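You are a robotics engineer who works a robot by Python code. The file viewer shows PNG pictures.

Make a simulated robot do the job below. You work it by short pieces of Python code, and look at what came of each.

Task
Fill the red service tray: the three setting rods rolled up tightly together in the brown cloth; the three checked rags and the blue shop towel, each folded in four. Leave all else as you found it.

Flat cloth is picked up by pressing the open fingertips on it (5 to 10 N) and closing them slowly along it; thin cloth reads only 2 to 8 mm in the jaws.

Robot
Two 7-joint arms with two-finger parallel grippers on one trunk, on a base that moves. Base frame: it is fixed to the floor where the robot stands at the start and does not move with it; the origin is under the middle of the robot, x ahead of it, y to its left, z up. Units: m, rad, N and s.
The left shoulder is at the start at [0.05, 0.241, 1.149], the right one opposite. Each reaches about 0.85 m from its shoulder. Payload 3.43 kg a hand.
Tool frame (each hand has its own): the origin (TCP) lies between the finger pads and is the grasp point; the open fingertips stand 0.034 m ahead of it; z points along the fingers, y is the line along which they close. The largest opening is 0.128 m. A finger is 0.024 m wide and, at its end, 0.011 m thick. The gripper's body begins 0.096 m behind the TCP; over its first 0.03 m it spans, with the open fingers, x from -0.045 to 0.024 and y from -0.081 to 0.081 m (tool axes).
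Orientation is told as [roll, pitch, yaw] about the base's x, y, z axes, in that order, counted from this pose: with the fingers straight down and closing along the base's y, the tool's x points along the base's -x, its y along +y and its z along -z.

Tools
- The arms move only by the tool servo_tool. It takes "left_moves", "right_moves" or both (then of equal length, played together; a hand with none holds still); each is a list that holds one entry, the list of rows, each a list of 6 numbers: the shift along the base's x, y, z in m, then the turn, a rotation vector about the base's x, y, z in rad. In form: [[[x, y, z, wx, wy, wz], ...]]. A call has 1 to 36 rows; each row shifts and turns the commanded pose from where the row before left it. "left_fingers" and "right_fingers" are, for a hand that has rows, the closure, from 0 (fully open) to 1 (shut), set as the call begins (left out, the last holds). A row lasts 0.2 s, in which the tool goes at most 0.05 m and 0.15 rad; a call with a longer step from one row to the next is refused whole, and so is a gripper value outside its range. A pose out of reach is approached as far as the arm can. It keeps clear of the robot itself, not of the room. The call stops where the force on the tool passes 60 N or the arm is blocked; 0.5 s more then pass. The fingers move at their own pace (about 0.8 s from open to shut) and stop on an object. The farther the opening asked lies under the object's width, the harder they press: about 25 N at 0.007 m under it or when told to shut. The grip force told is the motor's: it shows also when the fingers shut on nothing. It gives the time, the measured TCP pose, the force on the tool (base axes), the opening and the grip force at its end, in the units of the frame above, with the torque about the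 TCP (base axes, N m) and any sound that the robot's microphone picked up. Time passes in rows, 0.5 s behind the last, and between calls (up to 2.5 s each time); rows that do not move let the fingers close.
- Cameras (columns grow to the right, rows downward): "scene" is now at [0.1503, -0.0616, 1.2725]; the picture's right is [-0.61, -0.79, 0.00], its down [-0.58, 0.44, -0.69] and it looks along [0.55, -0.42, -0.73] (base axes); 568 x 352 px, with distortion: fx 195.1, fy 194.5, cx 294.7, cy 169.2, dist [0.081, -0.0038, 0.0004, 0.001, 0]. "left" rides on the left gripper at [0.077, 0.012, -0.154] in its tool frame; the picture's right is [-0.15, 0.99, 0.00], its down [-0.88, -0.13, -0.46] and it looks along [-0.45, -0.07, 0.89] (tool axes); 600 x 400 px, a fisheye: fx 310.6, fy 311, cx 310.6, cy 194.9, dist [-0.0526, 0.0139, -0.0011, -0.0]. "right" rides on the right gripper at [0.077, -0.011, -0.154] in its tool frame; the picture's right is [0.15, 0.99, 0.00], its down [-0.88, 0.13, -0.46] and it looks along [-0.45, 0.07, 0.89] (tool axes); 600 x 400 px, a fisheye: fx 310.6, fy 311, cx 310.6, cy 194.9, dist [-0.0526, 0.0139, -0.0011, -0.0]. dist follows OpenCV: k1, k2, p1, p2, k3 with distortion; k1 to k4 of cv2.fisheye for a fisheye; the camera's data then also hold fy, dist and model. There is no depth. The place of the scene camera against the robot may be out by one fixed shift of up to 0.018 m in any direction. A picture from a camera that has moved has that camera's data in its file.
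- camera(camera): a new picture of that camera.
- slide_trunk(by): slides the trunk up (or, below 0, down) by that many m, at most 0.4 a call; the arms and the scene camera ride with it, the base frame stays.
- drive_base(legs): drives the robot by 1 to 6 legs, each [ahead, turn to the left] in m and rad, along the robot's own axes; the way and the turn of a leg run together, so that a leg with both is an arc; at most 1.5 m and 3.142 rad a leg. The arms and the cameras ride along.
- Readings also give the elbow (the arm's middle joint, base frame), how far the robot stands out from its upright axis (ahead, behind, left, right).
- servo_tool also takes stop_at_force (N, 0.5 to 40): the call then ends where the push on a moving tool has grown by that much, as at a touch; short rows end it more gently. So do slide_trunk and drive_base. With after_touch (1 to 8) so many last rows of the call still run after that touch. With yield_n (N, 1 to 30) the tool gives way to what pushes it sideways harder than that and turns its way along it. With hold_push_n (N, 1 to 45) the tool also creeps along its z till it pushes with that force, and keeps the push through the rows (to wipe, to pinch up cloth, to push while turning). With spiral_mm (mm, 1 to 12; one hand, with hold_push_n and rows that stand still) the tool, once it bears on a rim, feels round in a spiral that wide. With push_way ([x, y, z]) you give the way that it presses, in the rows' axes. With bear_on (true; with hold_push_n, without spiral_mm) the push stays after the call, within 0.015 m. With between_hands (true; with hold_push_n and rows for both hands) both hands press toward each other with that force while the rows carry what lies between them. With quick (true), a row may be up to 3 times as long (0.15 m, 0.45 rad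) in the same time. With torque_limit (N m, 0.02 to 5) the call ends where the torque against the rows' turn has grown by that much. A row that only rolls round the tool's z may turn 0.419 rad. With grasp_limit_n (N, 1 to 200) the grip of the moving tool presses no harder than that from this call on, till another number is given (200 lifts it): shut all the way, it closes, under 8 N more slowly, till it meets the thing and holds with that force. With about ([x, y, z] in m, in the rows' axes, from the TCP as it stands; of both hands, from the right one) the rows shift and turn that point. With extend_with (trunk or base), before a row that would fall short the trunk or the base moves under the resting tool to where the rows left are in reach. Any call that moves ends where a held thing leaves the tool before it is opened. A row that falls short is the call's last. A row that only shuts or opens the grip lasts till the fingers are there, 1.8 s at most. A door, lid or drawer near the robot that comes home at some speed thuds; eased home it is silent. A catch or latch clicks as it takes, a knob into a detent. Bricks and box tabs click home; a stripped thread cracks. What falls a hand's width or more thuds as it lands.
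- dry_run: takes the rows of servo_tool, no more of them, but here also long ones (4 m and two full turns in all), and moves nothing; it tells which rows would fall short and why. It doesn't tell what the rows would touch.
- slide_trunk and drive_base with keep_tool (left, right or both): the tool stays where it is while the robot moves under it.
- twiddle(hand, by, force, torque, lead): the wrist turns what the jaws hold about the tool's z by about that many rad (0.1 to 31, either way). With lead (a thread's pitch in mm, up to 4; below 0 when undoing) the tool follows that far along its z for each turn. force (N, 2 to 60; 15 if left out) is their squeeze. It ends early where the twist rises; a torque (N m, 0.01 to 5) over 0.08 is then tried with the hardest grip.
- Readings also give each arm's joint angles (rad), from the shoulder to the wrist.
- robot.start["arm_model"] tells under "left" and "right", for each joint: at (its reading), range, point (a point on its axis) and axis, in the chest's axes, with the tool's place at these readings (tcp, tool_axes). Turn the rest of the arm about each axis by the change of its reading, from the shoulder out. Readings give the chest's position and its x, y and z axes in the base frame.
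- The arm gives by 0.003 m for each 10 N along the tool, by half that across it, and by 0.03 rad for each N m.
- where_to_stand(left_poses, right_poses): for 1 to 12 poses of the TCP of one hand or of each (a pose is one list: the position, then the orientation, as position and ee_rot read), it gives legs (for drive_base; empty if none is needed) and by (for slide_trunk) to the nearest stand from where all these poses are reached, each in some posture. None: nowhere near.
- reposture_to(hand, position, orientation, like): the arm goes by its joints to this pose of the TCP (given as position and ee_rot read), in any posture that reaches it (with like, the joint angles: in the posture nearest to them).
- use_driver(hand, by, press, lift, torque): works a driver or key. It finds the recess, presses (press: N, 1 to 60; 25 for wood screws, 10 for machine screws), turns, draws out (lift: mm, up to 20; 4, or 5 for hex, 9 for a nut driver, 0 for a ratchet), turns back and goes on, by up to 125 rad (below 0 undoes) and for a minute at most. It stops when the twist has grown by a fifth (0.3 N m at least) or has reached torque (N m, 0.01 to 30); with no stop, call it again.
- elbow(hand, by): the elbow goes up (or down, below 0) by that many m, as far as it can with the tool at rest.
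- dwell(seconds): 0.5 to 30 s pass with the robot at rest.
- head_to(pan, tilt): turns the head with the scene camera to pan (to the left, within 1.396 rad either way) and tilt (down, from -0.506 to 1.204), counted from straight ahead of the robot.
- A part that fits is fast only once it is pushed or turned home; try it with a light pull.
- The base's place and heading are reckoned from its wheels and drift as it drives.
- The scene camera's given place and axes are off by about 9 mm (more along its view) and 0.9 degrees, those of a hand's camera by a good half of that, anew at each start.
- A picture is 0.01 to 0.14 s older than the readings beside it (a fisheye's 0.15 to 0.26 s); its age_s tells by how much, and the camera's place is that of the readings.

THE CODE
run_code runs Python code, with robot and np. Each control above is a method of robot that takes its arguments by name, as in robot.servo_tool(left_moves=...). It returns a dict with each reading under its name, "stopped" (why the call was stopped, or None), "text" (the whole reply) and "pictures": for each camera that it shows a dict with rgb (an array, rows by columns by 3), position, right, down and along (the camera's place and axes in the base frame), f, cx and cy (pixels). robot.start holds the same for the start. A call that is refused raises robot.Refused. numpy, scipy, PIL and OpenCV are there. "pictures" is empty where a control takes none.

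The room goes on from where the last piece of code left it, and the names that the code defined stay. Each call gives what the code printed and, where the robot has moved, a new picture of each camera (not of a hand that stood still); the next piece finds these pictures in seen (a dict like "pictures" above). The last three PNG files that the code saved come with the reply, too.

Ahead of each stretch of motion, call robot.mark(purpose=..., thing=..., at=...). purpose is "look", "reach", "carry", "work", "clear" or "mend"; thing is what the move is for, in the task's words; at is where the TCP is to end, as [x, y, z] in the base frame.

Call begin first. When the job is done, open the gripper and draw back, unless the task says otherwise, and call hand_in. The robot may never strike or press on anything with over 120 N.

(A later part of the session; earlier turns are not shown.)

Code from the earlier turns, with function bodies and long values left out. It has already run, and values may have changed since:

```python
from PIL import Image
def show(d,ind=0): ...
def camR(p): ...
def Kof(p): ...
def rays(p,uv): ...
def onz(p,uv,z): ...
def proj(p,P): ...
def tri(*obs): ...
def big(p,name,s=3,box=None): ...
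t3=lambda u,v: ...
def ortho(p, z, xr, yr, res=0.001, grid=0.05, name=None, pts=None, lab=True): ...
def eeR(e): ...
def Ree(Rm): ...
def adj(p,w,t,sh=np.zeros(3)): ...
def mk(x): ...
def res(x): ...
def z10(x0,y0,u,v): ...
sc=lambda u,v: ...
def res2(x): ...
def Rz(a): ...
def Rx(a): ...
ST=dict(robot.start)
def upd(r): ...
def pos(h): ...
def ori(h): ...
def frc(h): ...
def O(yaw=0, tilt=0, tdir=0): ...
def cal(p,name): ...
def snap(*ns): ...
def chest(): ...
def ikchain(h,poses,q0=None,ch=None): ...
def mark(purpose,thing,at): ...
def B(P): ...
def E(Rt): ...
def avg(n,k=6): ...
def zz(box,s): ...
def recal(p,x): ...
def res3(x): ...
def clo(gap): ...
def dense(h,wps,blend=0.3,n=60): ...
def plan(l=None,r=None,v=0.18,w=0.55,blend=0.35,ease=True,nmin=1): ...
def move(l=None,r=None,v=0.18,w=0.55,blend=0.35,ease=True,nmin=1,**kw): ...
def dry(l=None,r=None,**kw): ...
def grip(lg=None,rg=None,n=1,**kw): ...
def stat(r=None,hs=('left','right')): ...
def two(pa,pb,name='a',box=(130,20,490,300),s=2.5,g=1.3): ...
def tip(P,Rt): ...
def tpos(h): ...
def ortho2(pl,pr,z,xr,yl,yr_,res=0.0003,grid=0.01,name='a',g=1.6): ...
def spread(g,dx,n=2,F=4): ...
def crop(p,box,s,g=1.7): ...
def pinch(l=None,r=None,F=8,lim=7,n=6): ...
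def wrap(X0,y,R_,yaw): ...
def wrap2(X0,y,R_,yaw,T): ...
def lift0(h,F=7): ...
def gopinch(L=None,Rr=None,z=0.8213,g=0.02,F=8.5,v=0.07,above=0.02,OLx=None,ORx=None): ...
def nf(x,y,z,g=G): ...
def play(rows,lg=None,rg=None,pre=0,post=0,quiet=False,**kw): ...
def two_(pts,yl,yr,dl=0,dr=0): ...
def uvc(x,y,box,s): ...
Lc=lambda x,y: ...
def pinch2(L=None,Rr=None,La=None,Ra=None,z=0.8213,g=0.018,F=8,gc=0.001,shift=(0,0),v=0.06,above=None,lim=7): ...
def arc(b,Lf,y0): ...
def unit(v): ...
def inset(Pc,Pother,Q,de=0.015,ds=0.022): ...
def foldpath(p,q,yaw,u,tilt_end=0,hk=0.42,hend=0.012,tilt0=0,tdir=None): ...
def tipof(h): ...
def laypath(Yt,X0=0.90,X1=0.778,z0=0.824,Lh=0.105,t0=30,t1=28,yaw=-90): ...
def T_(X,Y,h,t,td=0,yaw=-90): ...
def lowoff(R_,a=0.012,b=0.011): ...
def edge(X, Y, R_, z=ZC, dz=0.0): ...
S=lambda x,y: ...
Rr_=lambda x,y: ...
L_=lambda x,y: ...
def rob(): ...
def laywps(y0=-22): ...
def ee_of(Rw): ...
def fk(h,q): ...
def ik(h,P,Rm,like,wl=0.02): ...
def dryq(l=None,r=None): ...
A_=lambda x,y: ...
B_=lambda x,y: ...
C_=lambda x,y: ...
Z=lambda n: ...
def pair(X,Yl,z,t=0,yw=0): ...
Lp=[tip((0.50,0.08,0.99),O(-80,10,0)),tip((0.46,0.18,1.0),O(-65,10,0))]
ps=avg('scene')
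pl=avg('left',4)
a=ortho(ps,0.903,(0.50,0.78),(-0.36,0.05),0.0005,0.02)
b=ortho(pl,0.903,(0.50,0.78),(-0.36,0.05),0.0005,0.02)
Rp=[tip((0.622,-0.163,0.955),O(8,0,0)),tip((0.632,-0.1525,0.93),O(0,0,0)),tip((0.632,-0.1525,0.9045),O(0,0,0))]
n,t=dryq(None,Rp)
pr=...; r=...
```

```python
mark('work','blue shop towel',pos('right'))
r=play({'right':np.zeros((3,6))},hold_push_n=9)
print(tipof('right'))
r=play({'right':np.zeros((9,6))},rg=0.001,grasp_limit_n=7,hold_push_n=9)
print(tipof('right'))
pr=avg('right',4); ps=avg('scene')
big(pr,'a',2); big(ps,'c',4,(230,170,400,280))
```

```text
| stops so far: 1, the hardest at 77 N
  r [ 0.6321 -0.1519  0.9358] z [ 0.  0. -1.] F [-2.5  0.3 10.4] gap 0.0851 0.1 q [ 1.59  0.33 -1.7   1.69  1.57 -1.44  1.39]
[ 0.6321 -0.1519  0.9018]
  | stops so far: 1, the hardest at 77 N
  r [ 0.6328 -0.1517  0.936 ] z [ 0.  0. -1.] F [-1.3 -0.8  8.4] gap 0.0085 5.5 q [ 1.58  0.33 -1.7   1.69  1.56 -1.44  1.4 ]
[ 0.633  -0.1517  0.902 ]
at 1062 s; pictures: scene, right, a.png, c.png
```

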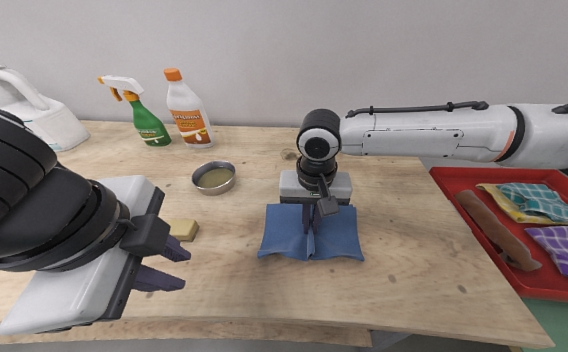

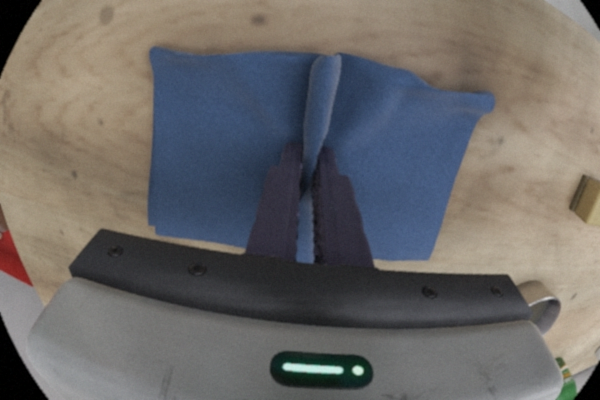

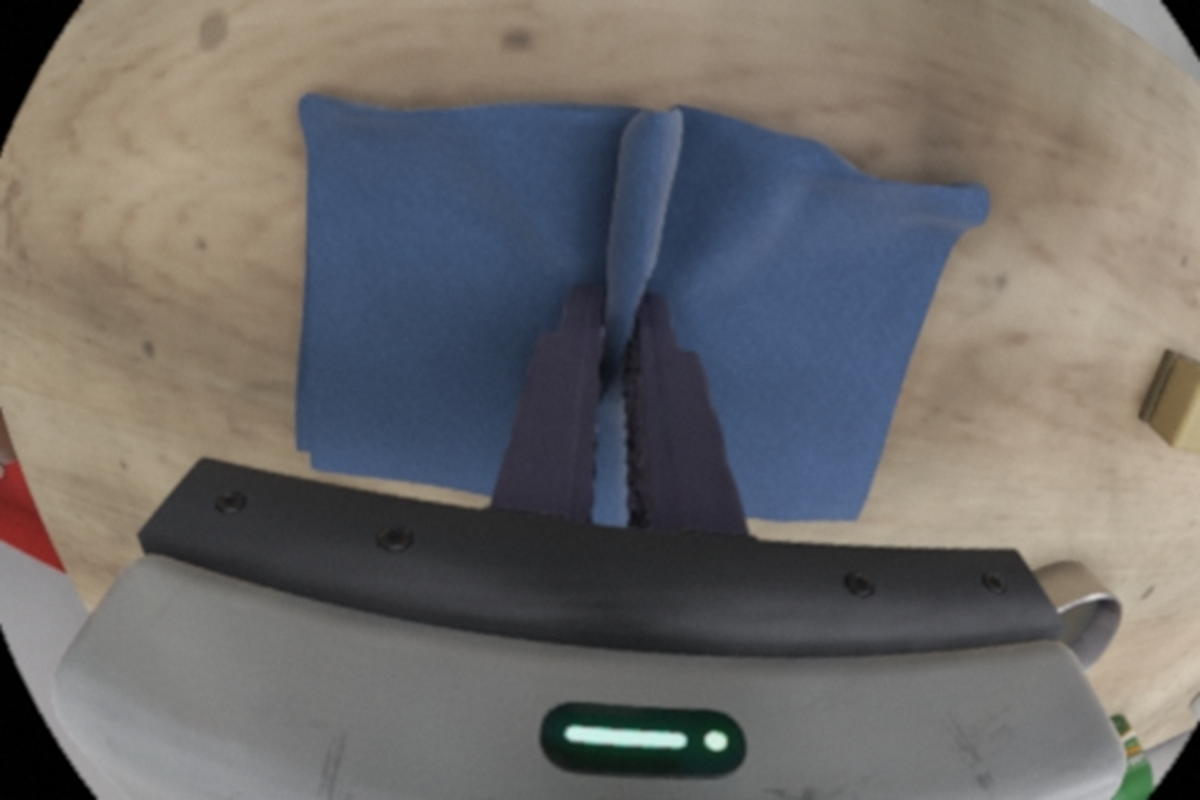

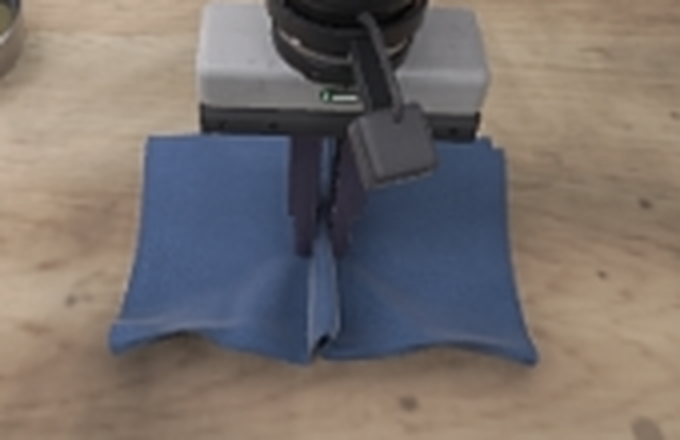

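```python
r=play({'right':np.zeros((3,6))},rg=0.0,grasp_limit_n=13)
mark('look','red service tray',pos('right'))
r=upd(robot.head_to(pan=-0.65,tilt=0.72))
ps=avg('scene'); pr=avg('right',4)
ortho(ps,0.8725,(0.45,1.0),(-1.05,-0.45),0.0007,0.05,'a')
ortho(ps,0.832,(0.45,1.0),(-1.05,-0.45),0.0007,0.05,'b')
ortho(pr,0.903,(0.50,0.78),(-0.36,0.05),0.0005,0.02,'c')
```

```text
| stops so far: 1, the hardest at 77 N
  r [ 0.6327 -0.1514  0.9359] z [ 0.  0. -1.] F [-0.3  0.2  9.7] gap 0.0074 11.1 q [ 1.58  0.33 -1.7   1.69  1.57 -1.45  1.39]
at 1064 s; pictures: scene, a.png, b.png, c.png
```

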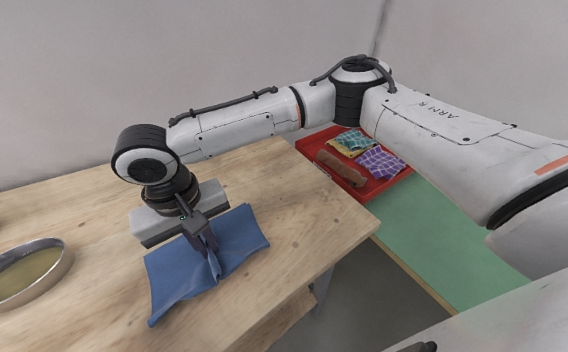

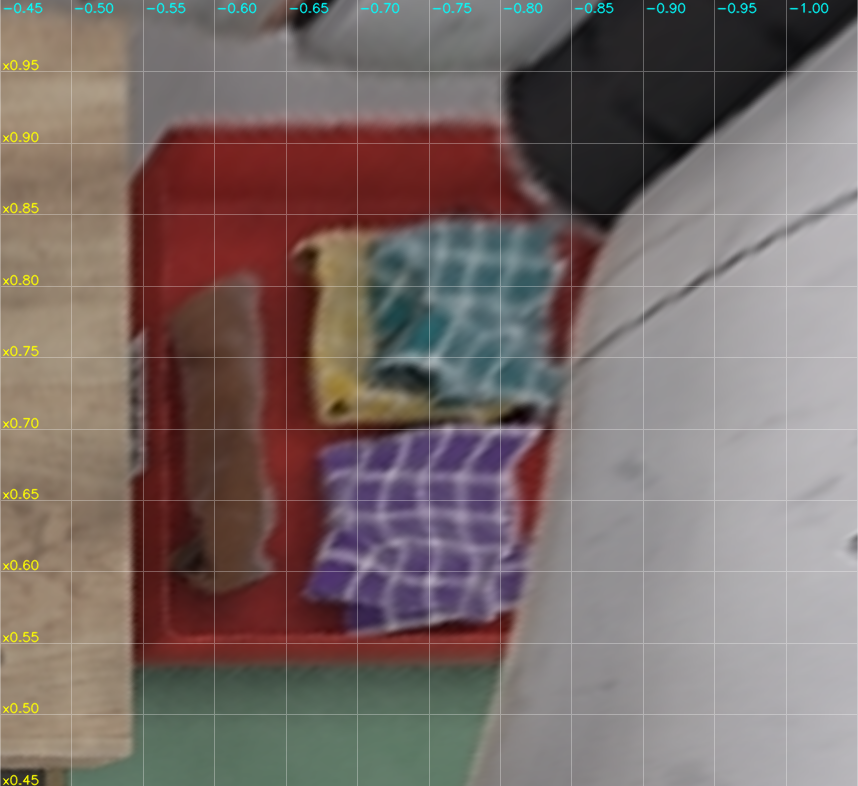

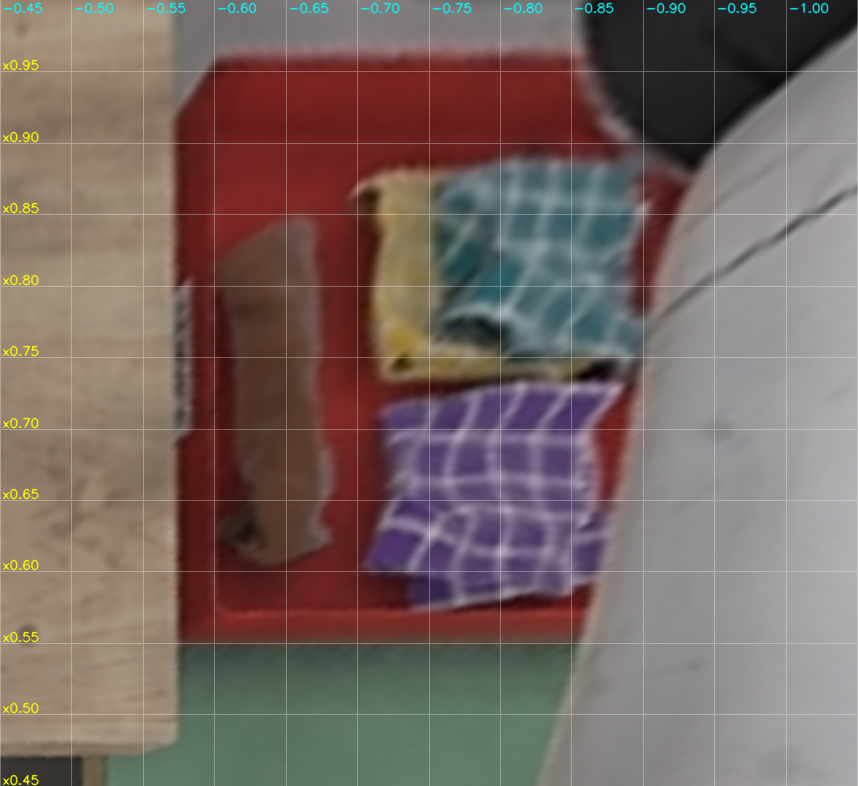

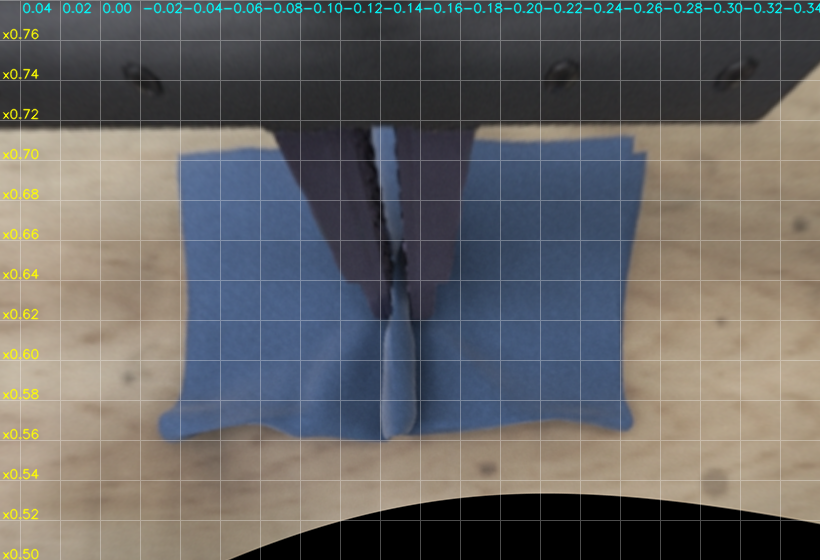

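```python
Rp=[tip((0.6327,-0.1514,0.96),O(0,0,0)),tip((0.633,-0.156,1.035),O(0,0,0))]
n,t=dryq(None,Rp); print(n,t)
if 'every row' in t:
    mark('work','blue shop towel',Rp[-1][0])
    r=move(None,Rp,v=0.08)
    ps=avg('scene'); pr=avg('right',4); pl=avg('left',4)
    big(ps,'a',4,(90,60,330,300)); big(pr,'b',1.6); big(pl,'c',1.6)
```

```text
3 every row is in reach
  | stops so far: 1, the hardest at 77 N
  r [ 0.632  -0.157   1.0667] z [-0.   -0.01 -1.  ] F [-0.4  1.1 -2.1] gap 0.0037 11.3 q [ 1.79  0.34 -1.53  1.66  1.78 -1.67  1.37]
at 1068 s; pictures: scene, right, a.png, b.png, c.png
```

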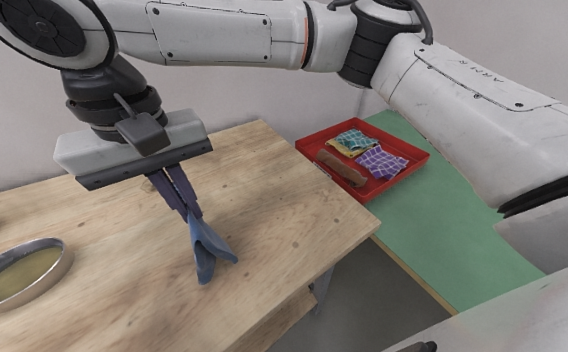

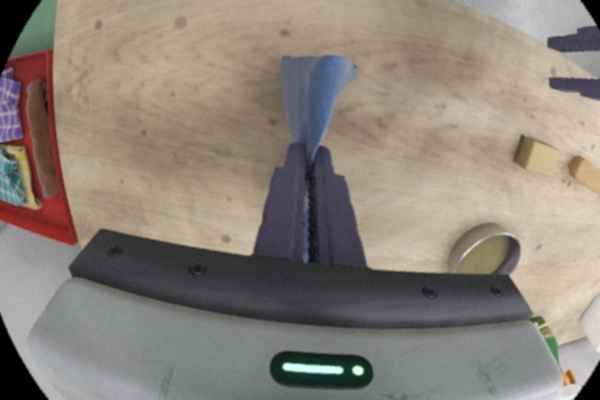

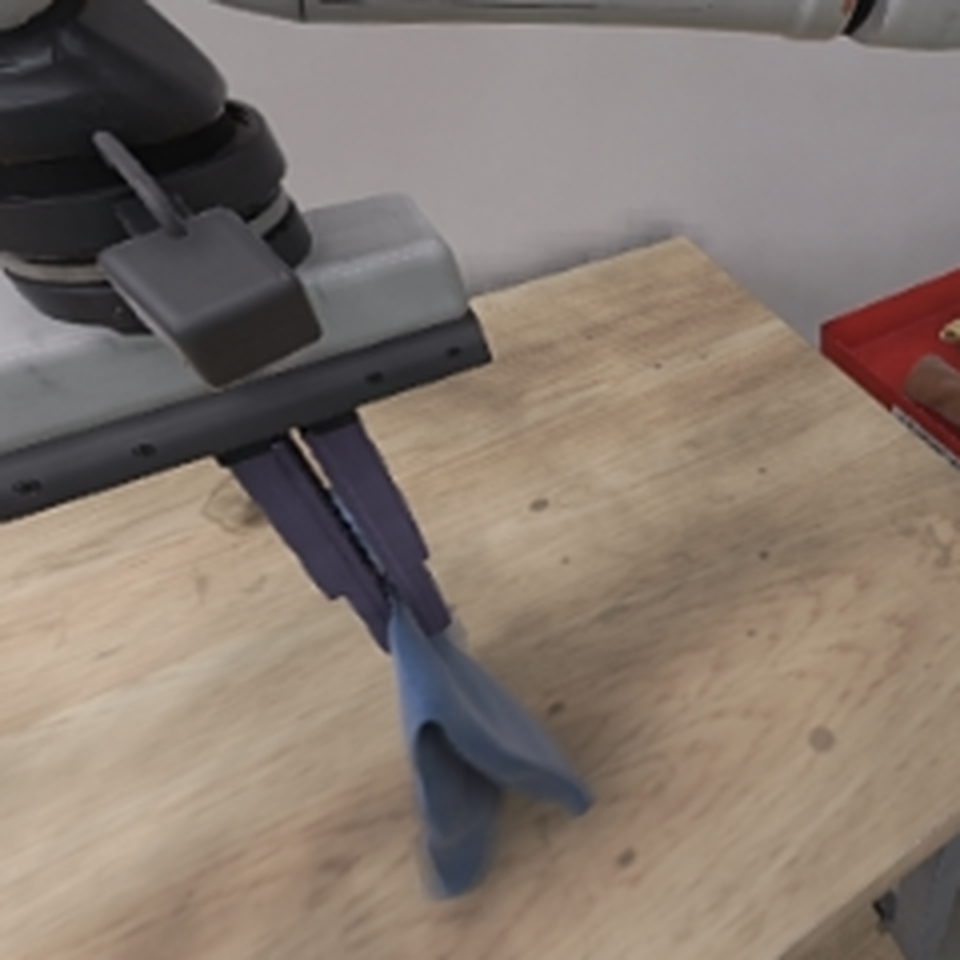

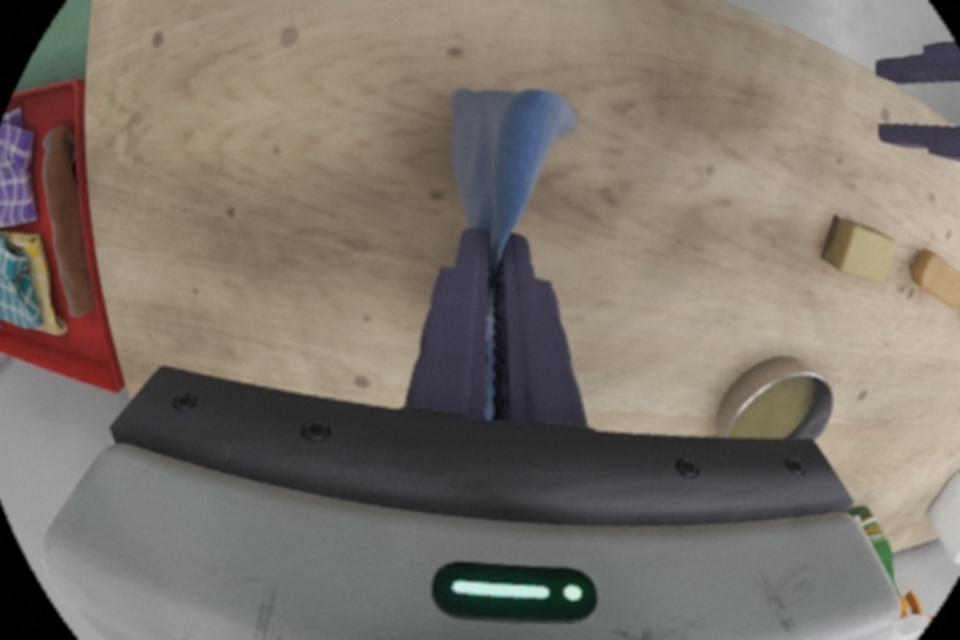

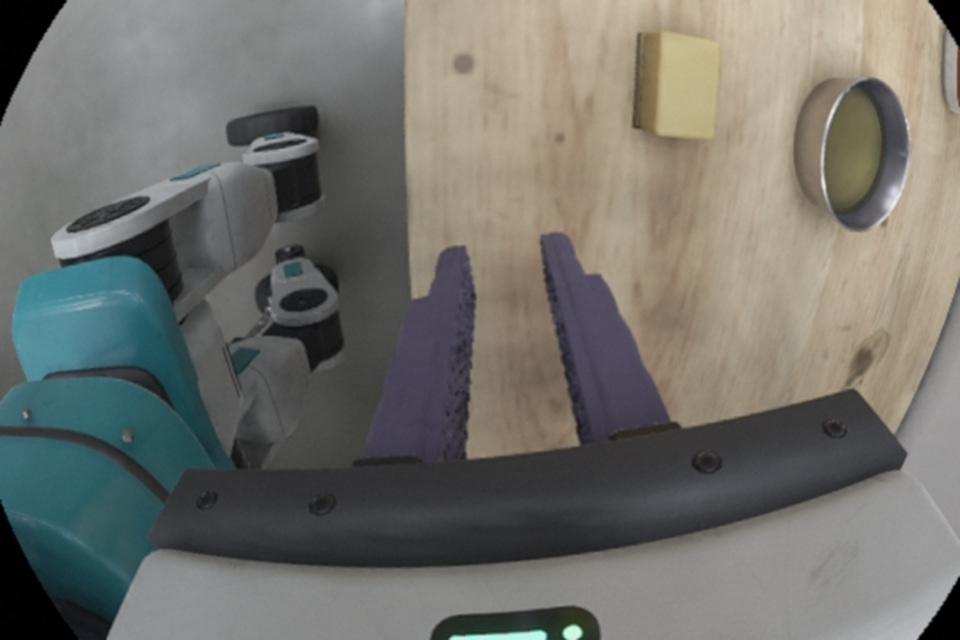

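```python
a=ortho(ps,0.8725,(0.48,0.98),(-1.0,-0.5),0.0008,0.05)
b=ortho(pr,0.8725,(0.48,0.98),(-1.0,-0.5),0.0008,0.05)
Image.fromarray(np.hstack([a,b])).save('a.png')
# hanging corners
for nm,(u,v) in {'left leg':(450,895),'right leg':(588,810),'apex':(432,722)}.items():
    uv=(90+u/4,60+v/4); o=np.array(ps['position']); d=rays(ps,uv)[0]
    print(nm,[np.round(o+d*(X-o[0])/d[0],3) for X in (0.565,0.58,0.6)])
prof=[(0.95,0.195,52),(0.962,0.15,54),(0.95,0.128,51),(0.91,0.108,45),(0.87,0.09,39),(0.835,0.072,33),(0.803,0.052,30),(0.782,0.029,28)]
def TT(X,aY,h,t,td=-90,yaw=0): return tip((X,-aY,0.824+h),O(yaw,t,td))
XP=0.645
path=[TT(0.636,0.35,0.215,8),TT(0.64,0.6,0.215,25),TT(XP,0.8,0.21,42)]+[TT(XP,a_-0.015,h,t) for a_,h,t in prof]
print(dryq(None,path[:4])); print(dryq(None,path))
```

```text
left leg [array([ 0.565, -0.122,  0.921]), array([ 0.58 , -0.117,  0.891]), array([ 0.6  , -0.111,  0.85 ])]
right leg [array([ 0.565, -0.187,  0.918]), array([ 0.58 , -0.187,  0.887]), array([ 0.6  , -0.187,  0.847])]
apex [array([ 0.565, -0.152,  1.048]), array([ 0.58 , -0.149,  1.027]), array([ 0.6  , -0.146,  0.999])]
(16, 'every row is in reach')
(21, 'every row is in reach')
at 1069 s; pictures: scene, a.png
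```

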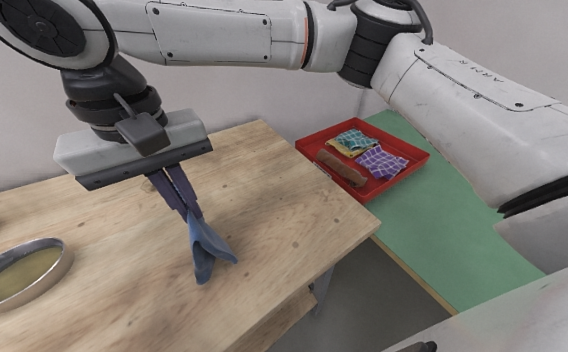

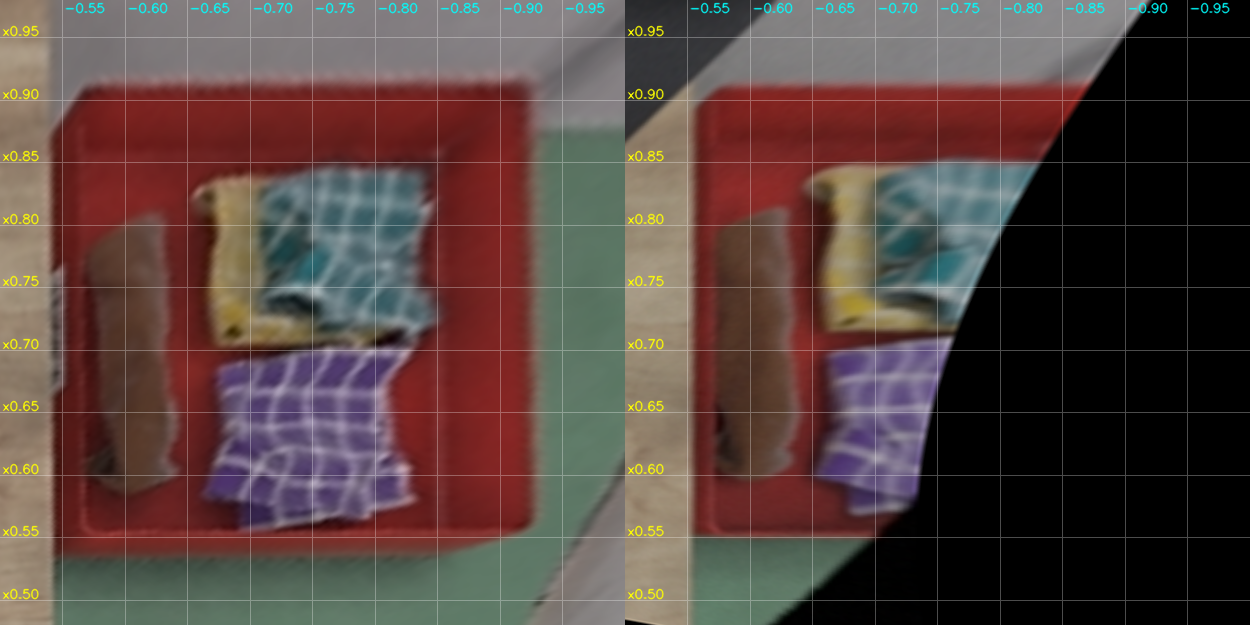

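```python
XP=0.652
path=[TT(0.636,0.35,0.218,8),TT(0.642,0.6,0.218,25),TT(XP,0.8,0.21,42),TT(XP,0.942,0.19,52)]
n,t=dryq(None,path); print(n,t)
if 'every row' in t:
    mark('carry','blue shop towel',path[-1][0])
    r=move(None,path,v=0.2,w=0.5)
    print(tipof('right'),ST['right_elbow'])
    ps=avg('scene'); pr=avg('right',4)
    big(ps,'a',4,(270,60,500,260)); big(pr,'b',1.6)
    ortho(pr,0.8725,(0.48,0.98),(-1.1,-0.6),0.0006,0.05,'c')
```

```text
16 every row is in reach
  | stops so far: 1, the hardest at 77 N
  r [ 0.6522 -0.9153  1.0355] z [ 0.   -0.78 -0.62] F [-0.4  0.2  0.6] gap 0.0037 11.2 q [ 1.8   1.33 -1.96  1.16  0.78 -1.36  0.01]
[ 0.6524 -0.9419  1.0144] [0.437, -0.616, 1.22]
at 1075 s; pictures: scene, right, a.png, b.png, c.png
```

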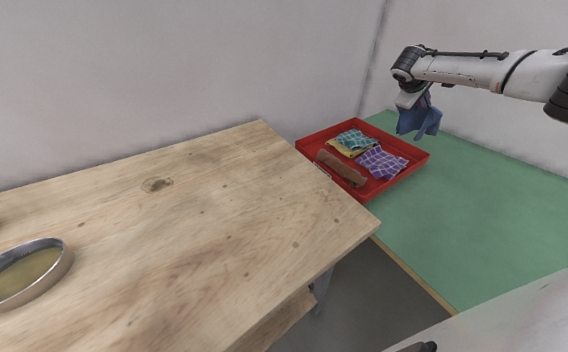

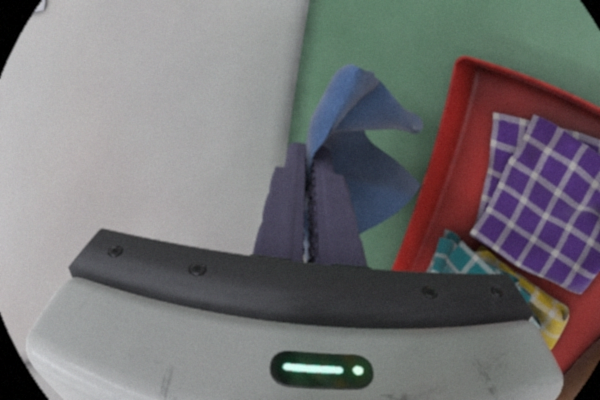

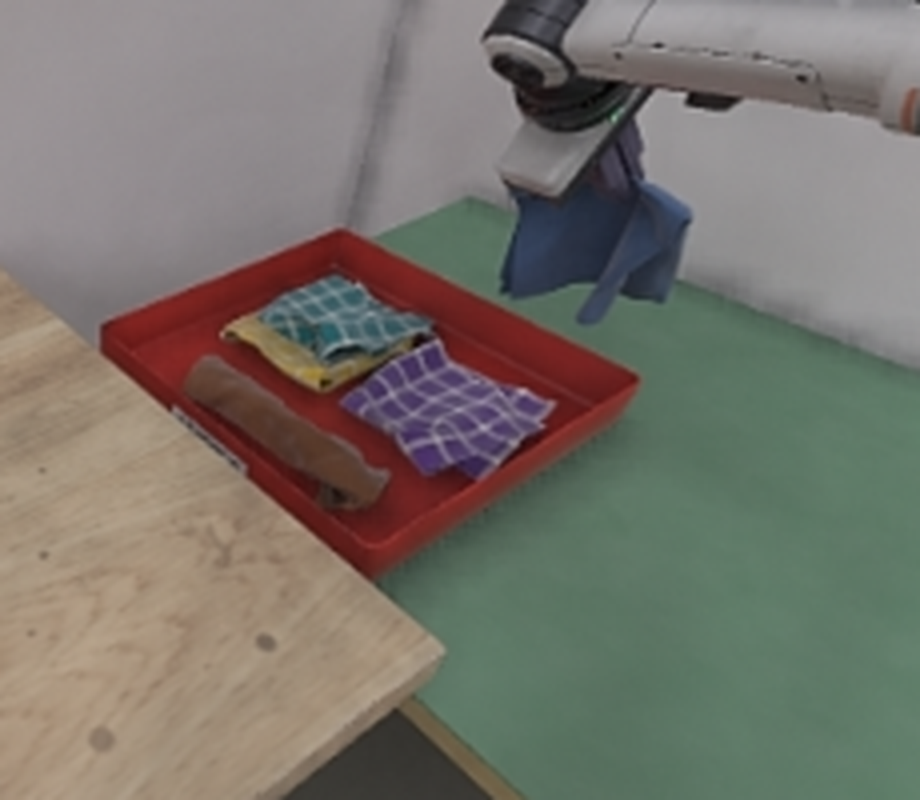

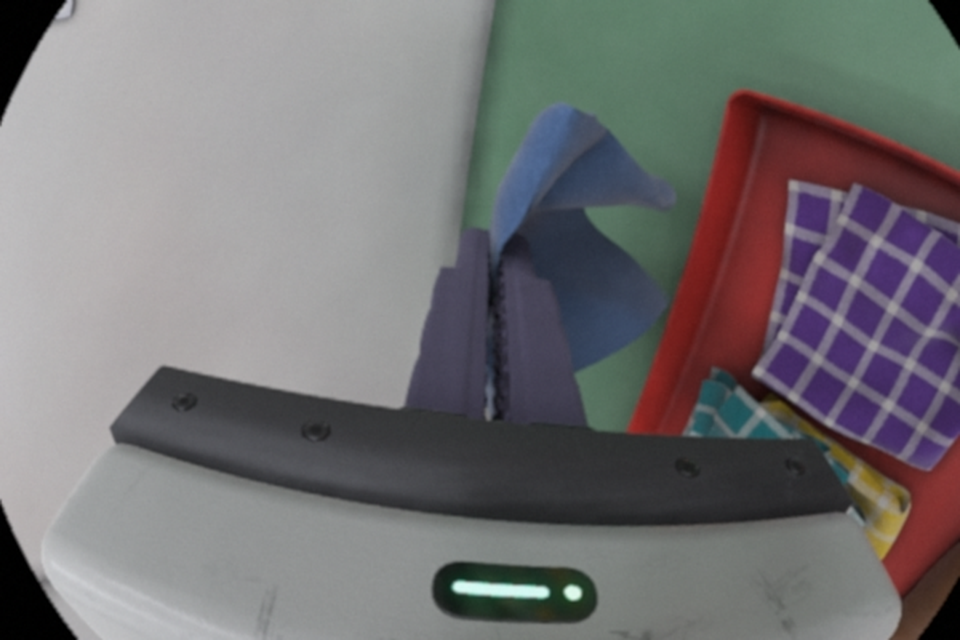

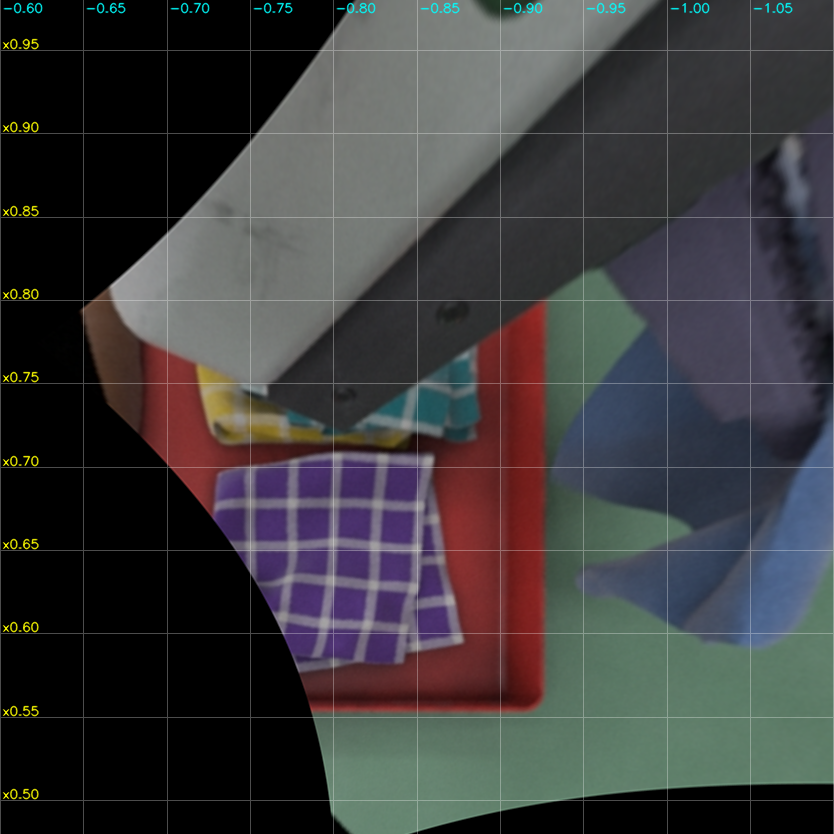

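```python
S=lambda u,v:(270+u/4-0.375,60+v/4-0.375); Hh=lambda u,v:(u/1.6-0.19,v/1.6-0.19)
print('near tube end',tri((ps,S(590,320)),(pr,Hh(672,197))))
print('bottom corner',tri((ps,S(510,297)),(pr,Hh(668,305))))
print('apex',tri((ps,S(690,213)),(pr,Hh(565,104))))
print('rim corner',tri((ps,S(640,378)),(pr,Hh(738,93))))
ps=avg('scene',12); pr=avg('right',8)
Image.fromarray(crop(ps,(380,85,460,150),13,1.6)).save('a.png')
Image.fromarray(crop(pr,(280,50,450,250),5,1.6)).save('b.png')
print(np.round(ps['position'],3),np.round(pr['position'],3))
```

```text
near tube end (array([ 0.6245, -0.9359,  0.8948]), [0.0019, 0.0019])
bottom corner (array([ 0.6911, -0.9207,  0.8896]), [0.0022, 0.0022])
apex (array([ 0.5841, -0.9018,  1.029 ]), [0.0002, 0.0002])
rim corner (array([ 0.557 , -0.9192,  0.8747]), [0.0001, 0.0001])
[ 0.362 -0.186  1.331] [ 0.578 -0.797  1.138]
at 1075 s; pictures: a.png, b.png
```

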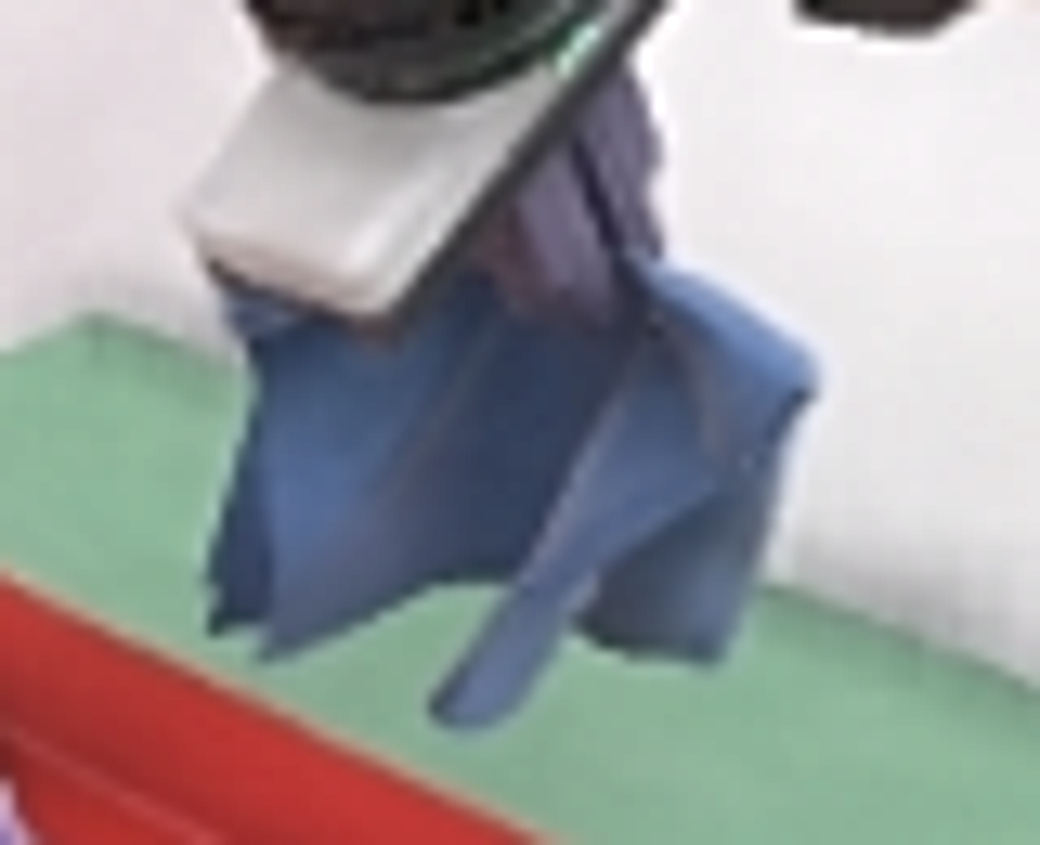

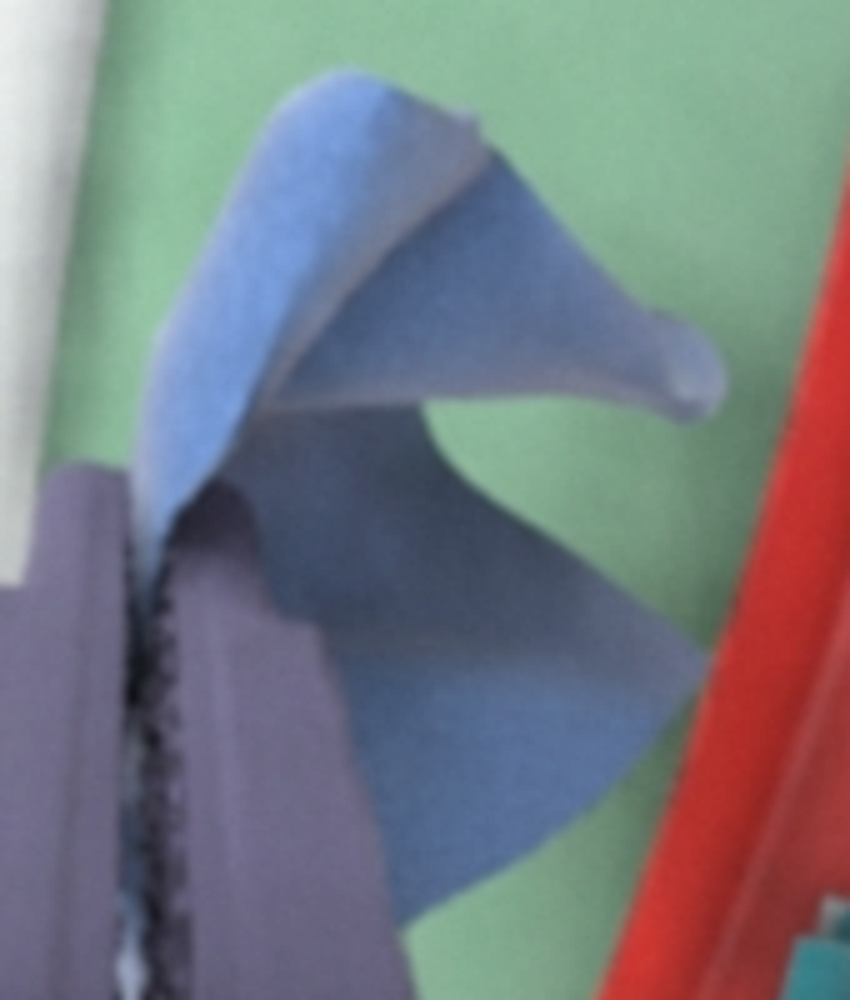

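```python
for aY,h in ((0.96,0.16),(0.96,0.135)):
    for t_ in (20,25,30,35,40):
        n,t=dryq(None,[TT(XP,aY,h,t_)]); print(aY,h,t_,t[:150])
```

```text
0.96 0.16 20 right hand would fall short: row 4 (row 4: the arm is stretched; short by 0.007 m and 0.105 rad; no clear posture reaches the last pose from here; it 
0.96 0.16 25 every row is in reach
0.96 0.16 30 every row is in reach
0.96 0.16 35 every row is in reach
0.96 0.16 40 every row is in reach
0.96 0.135 20 right hand would fall short: row 4 (row 4: the arm is stretched; short by 0.01 m and 0.105 rad; no clear posture reaches the last pose from here; it d
0.96 0.135 25 every row is in reach
0.96 0.135 30 every row is in reach
0.96 0.135 35 every row is in reach
0.96 0.135 40 every row is in reach
at 1075 s; pictures: scene
```

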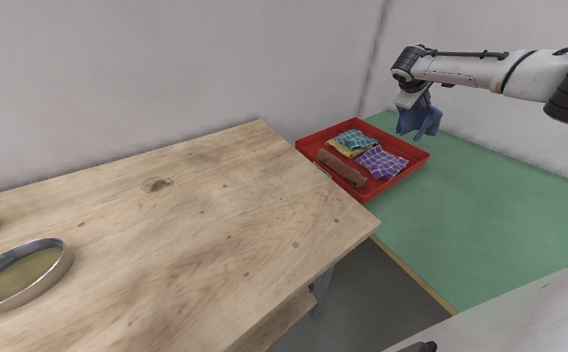

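```python
path=[TT(XP-0.003,0.966,0.178,41),TT(XP-0.004,0.966,0.136,33)]
n,t=dryq(None,path); print(n,t)
if 'every row' in t:
    mark('carry','blue shop towel',path[-1][0])
    r=move(None,path,v=0.08,w=0.35)
    print(tipof('right'),ST['right_elbow'])
    ps=avg('scene',10); pr=avg('right',6)
    Image.fromarray(crop(ps,(360,95,460,185),10,1.6)).save('a.png')
    Image.fromarray(crop(pr,(230,20,500,270),4,1.6)).save('b.png')
```

```text
3 every row is in reach
  | stops so far: 1, the hardest at 77 N
  r [ 0.648  -0.9472  0.9882] z [-0.01 -0.54 -0.84] F [-0.8  0.9  0.4] gap 0.0037 11.5 q [ 1.64  1.18 -1.84  0.6   1.23 -1.2  -0.43]
[ 0.6478 -0.9657  0.9597] [0.479, -0.592, 1.211]
at 1078 s; pictures: scene, right, a.png, b.png
```

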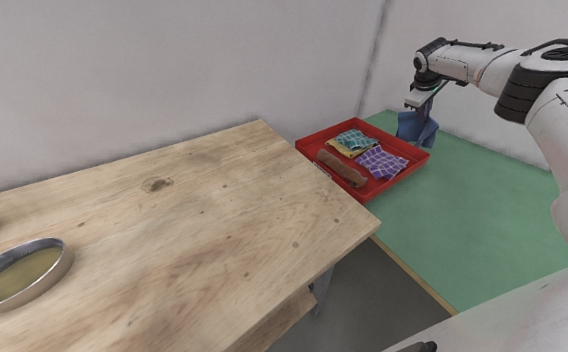

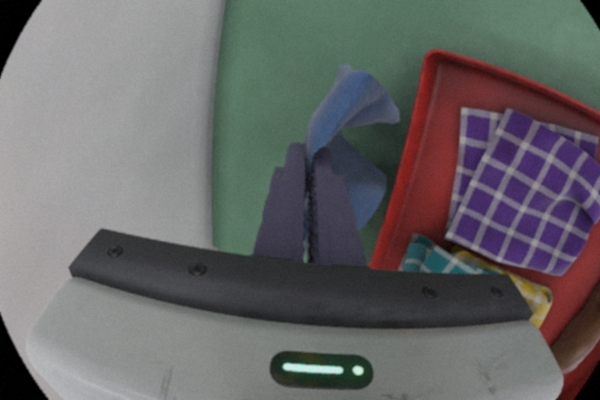

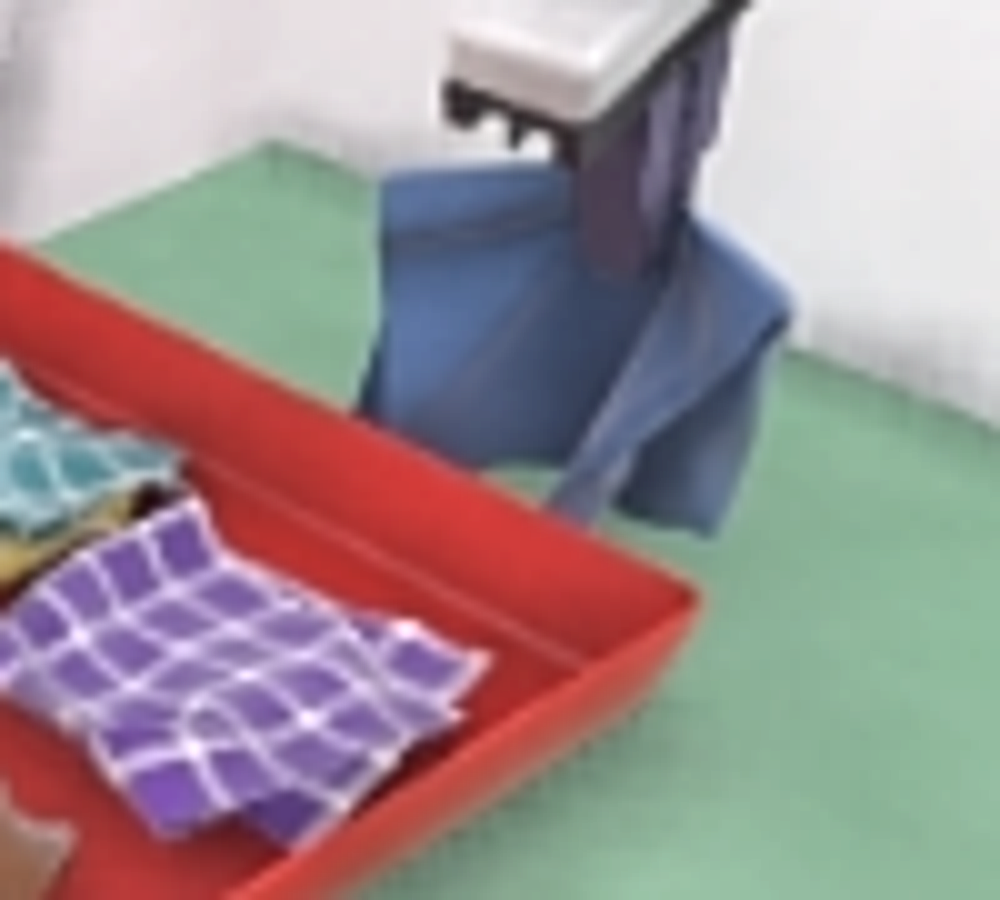

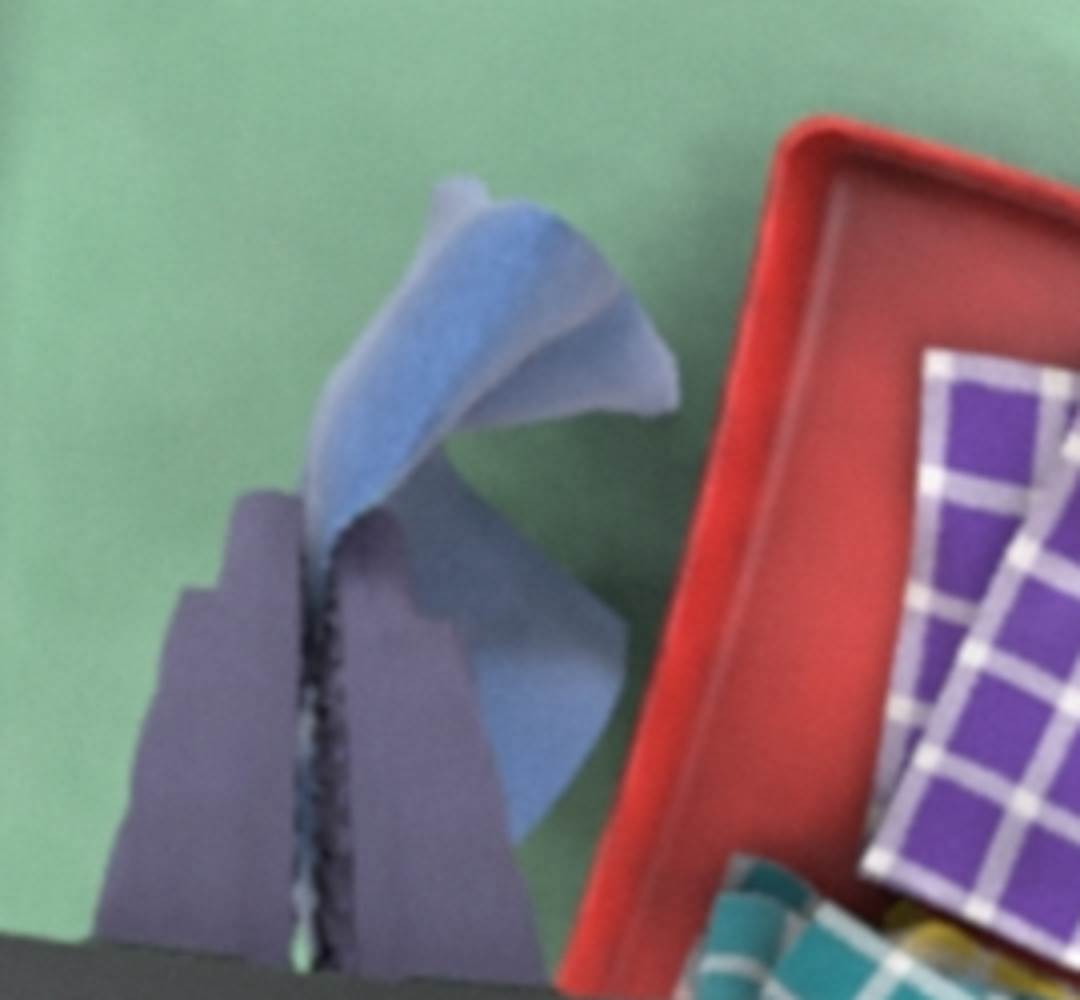

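```python
path=[TT(XP-0.001,0.94,0.124,35),TT(XP+0.003,0.90,0.108,38),TT(XP+0.004,0.868,0.094,38)]
n,t=dryq(None,path); print(n,t)
if 'every row' in t:
    mark('carry','blue shop towel',path[-1][0])
    r=move(None,path,v=0.05,w=0.3)
    print(tipof('right'),ST['right_elbow'])
    ps=avg('scene',10); pr=avg('right',6)
    Image.fromarray(crop(ps,(340,95,450,195),9,1.6)).save('a.png')
    Image.fromarray(crop(pr,(130,10,480,270),3.4,1.6)).save('b.png')
```

```text
3 every row is in reach
  | stops so far: 1, the hardest at 77 N
  r [ 0.6556 -0.8468  0.9445] z [ 0.01 -0.62 -0.79] F [-1.1 -1.2  0.8] gap 0.0037 11.2 q [ 1.6   1.31 -1.89  1.23  0.99 -1.32  0.12]
[ 0.6558 -0.8678  0.9177] [0.443, -0.614, 1.208]
at 1081 s; pictures: scene, right, a.png, b.png
```

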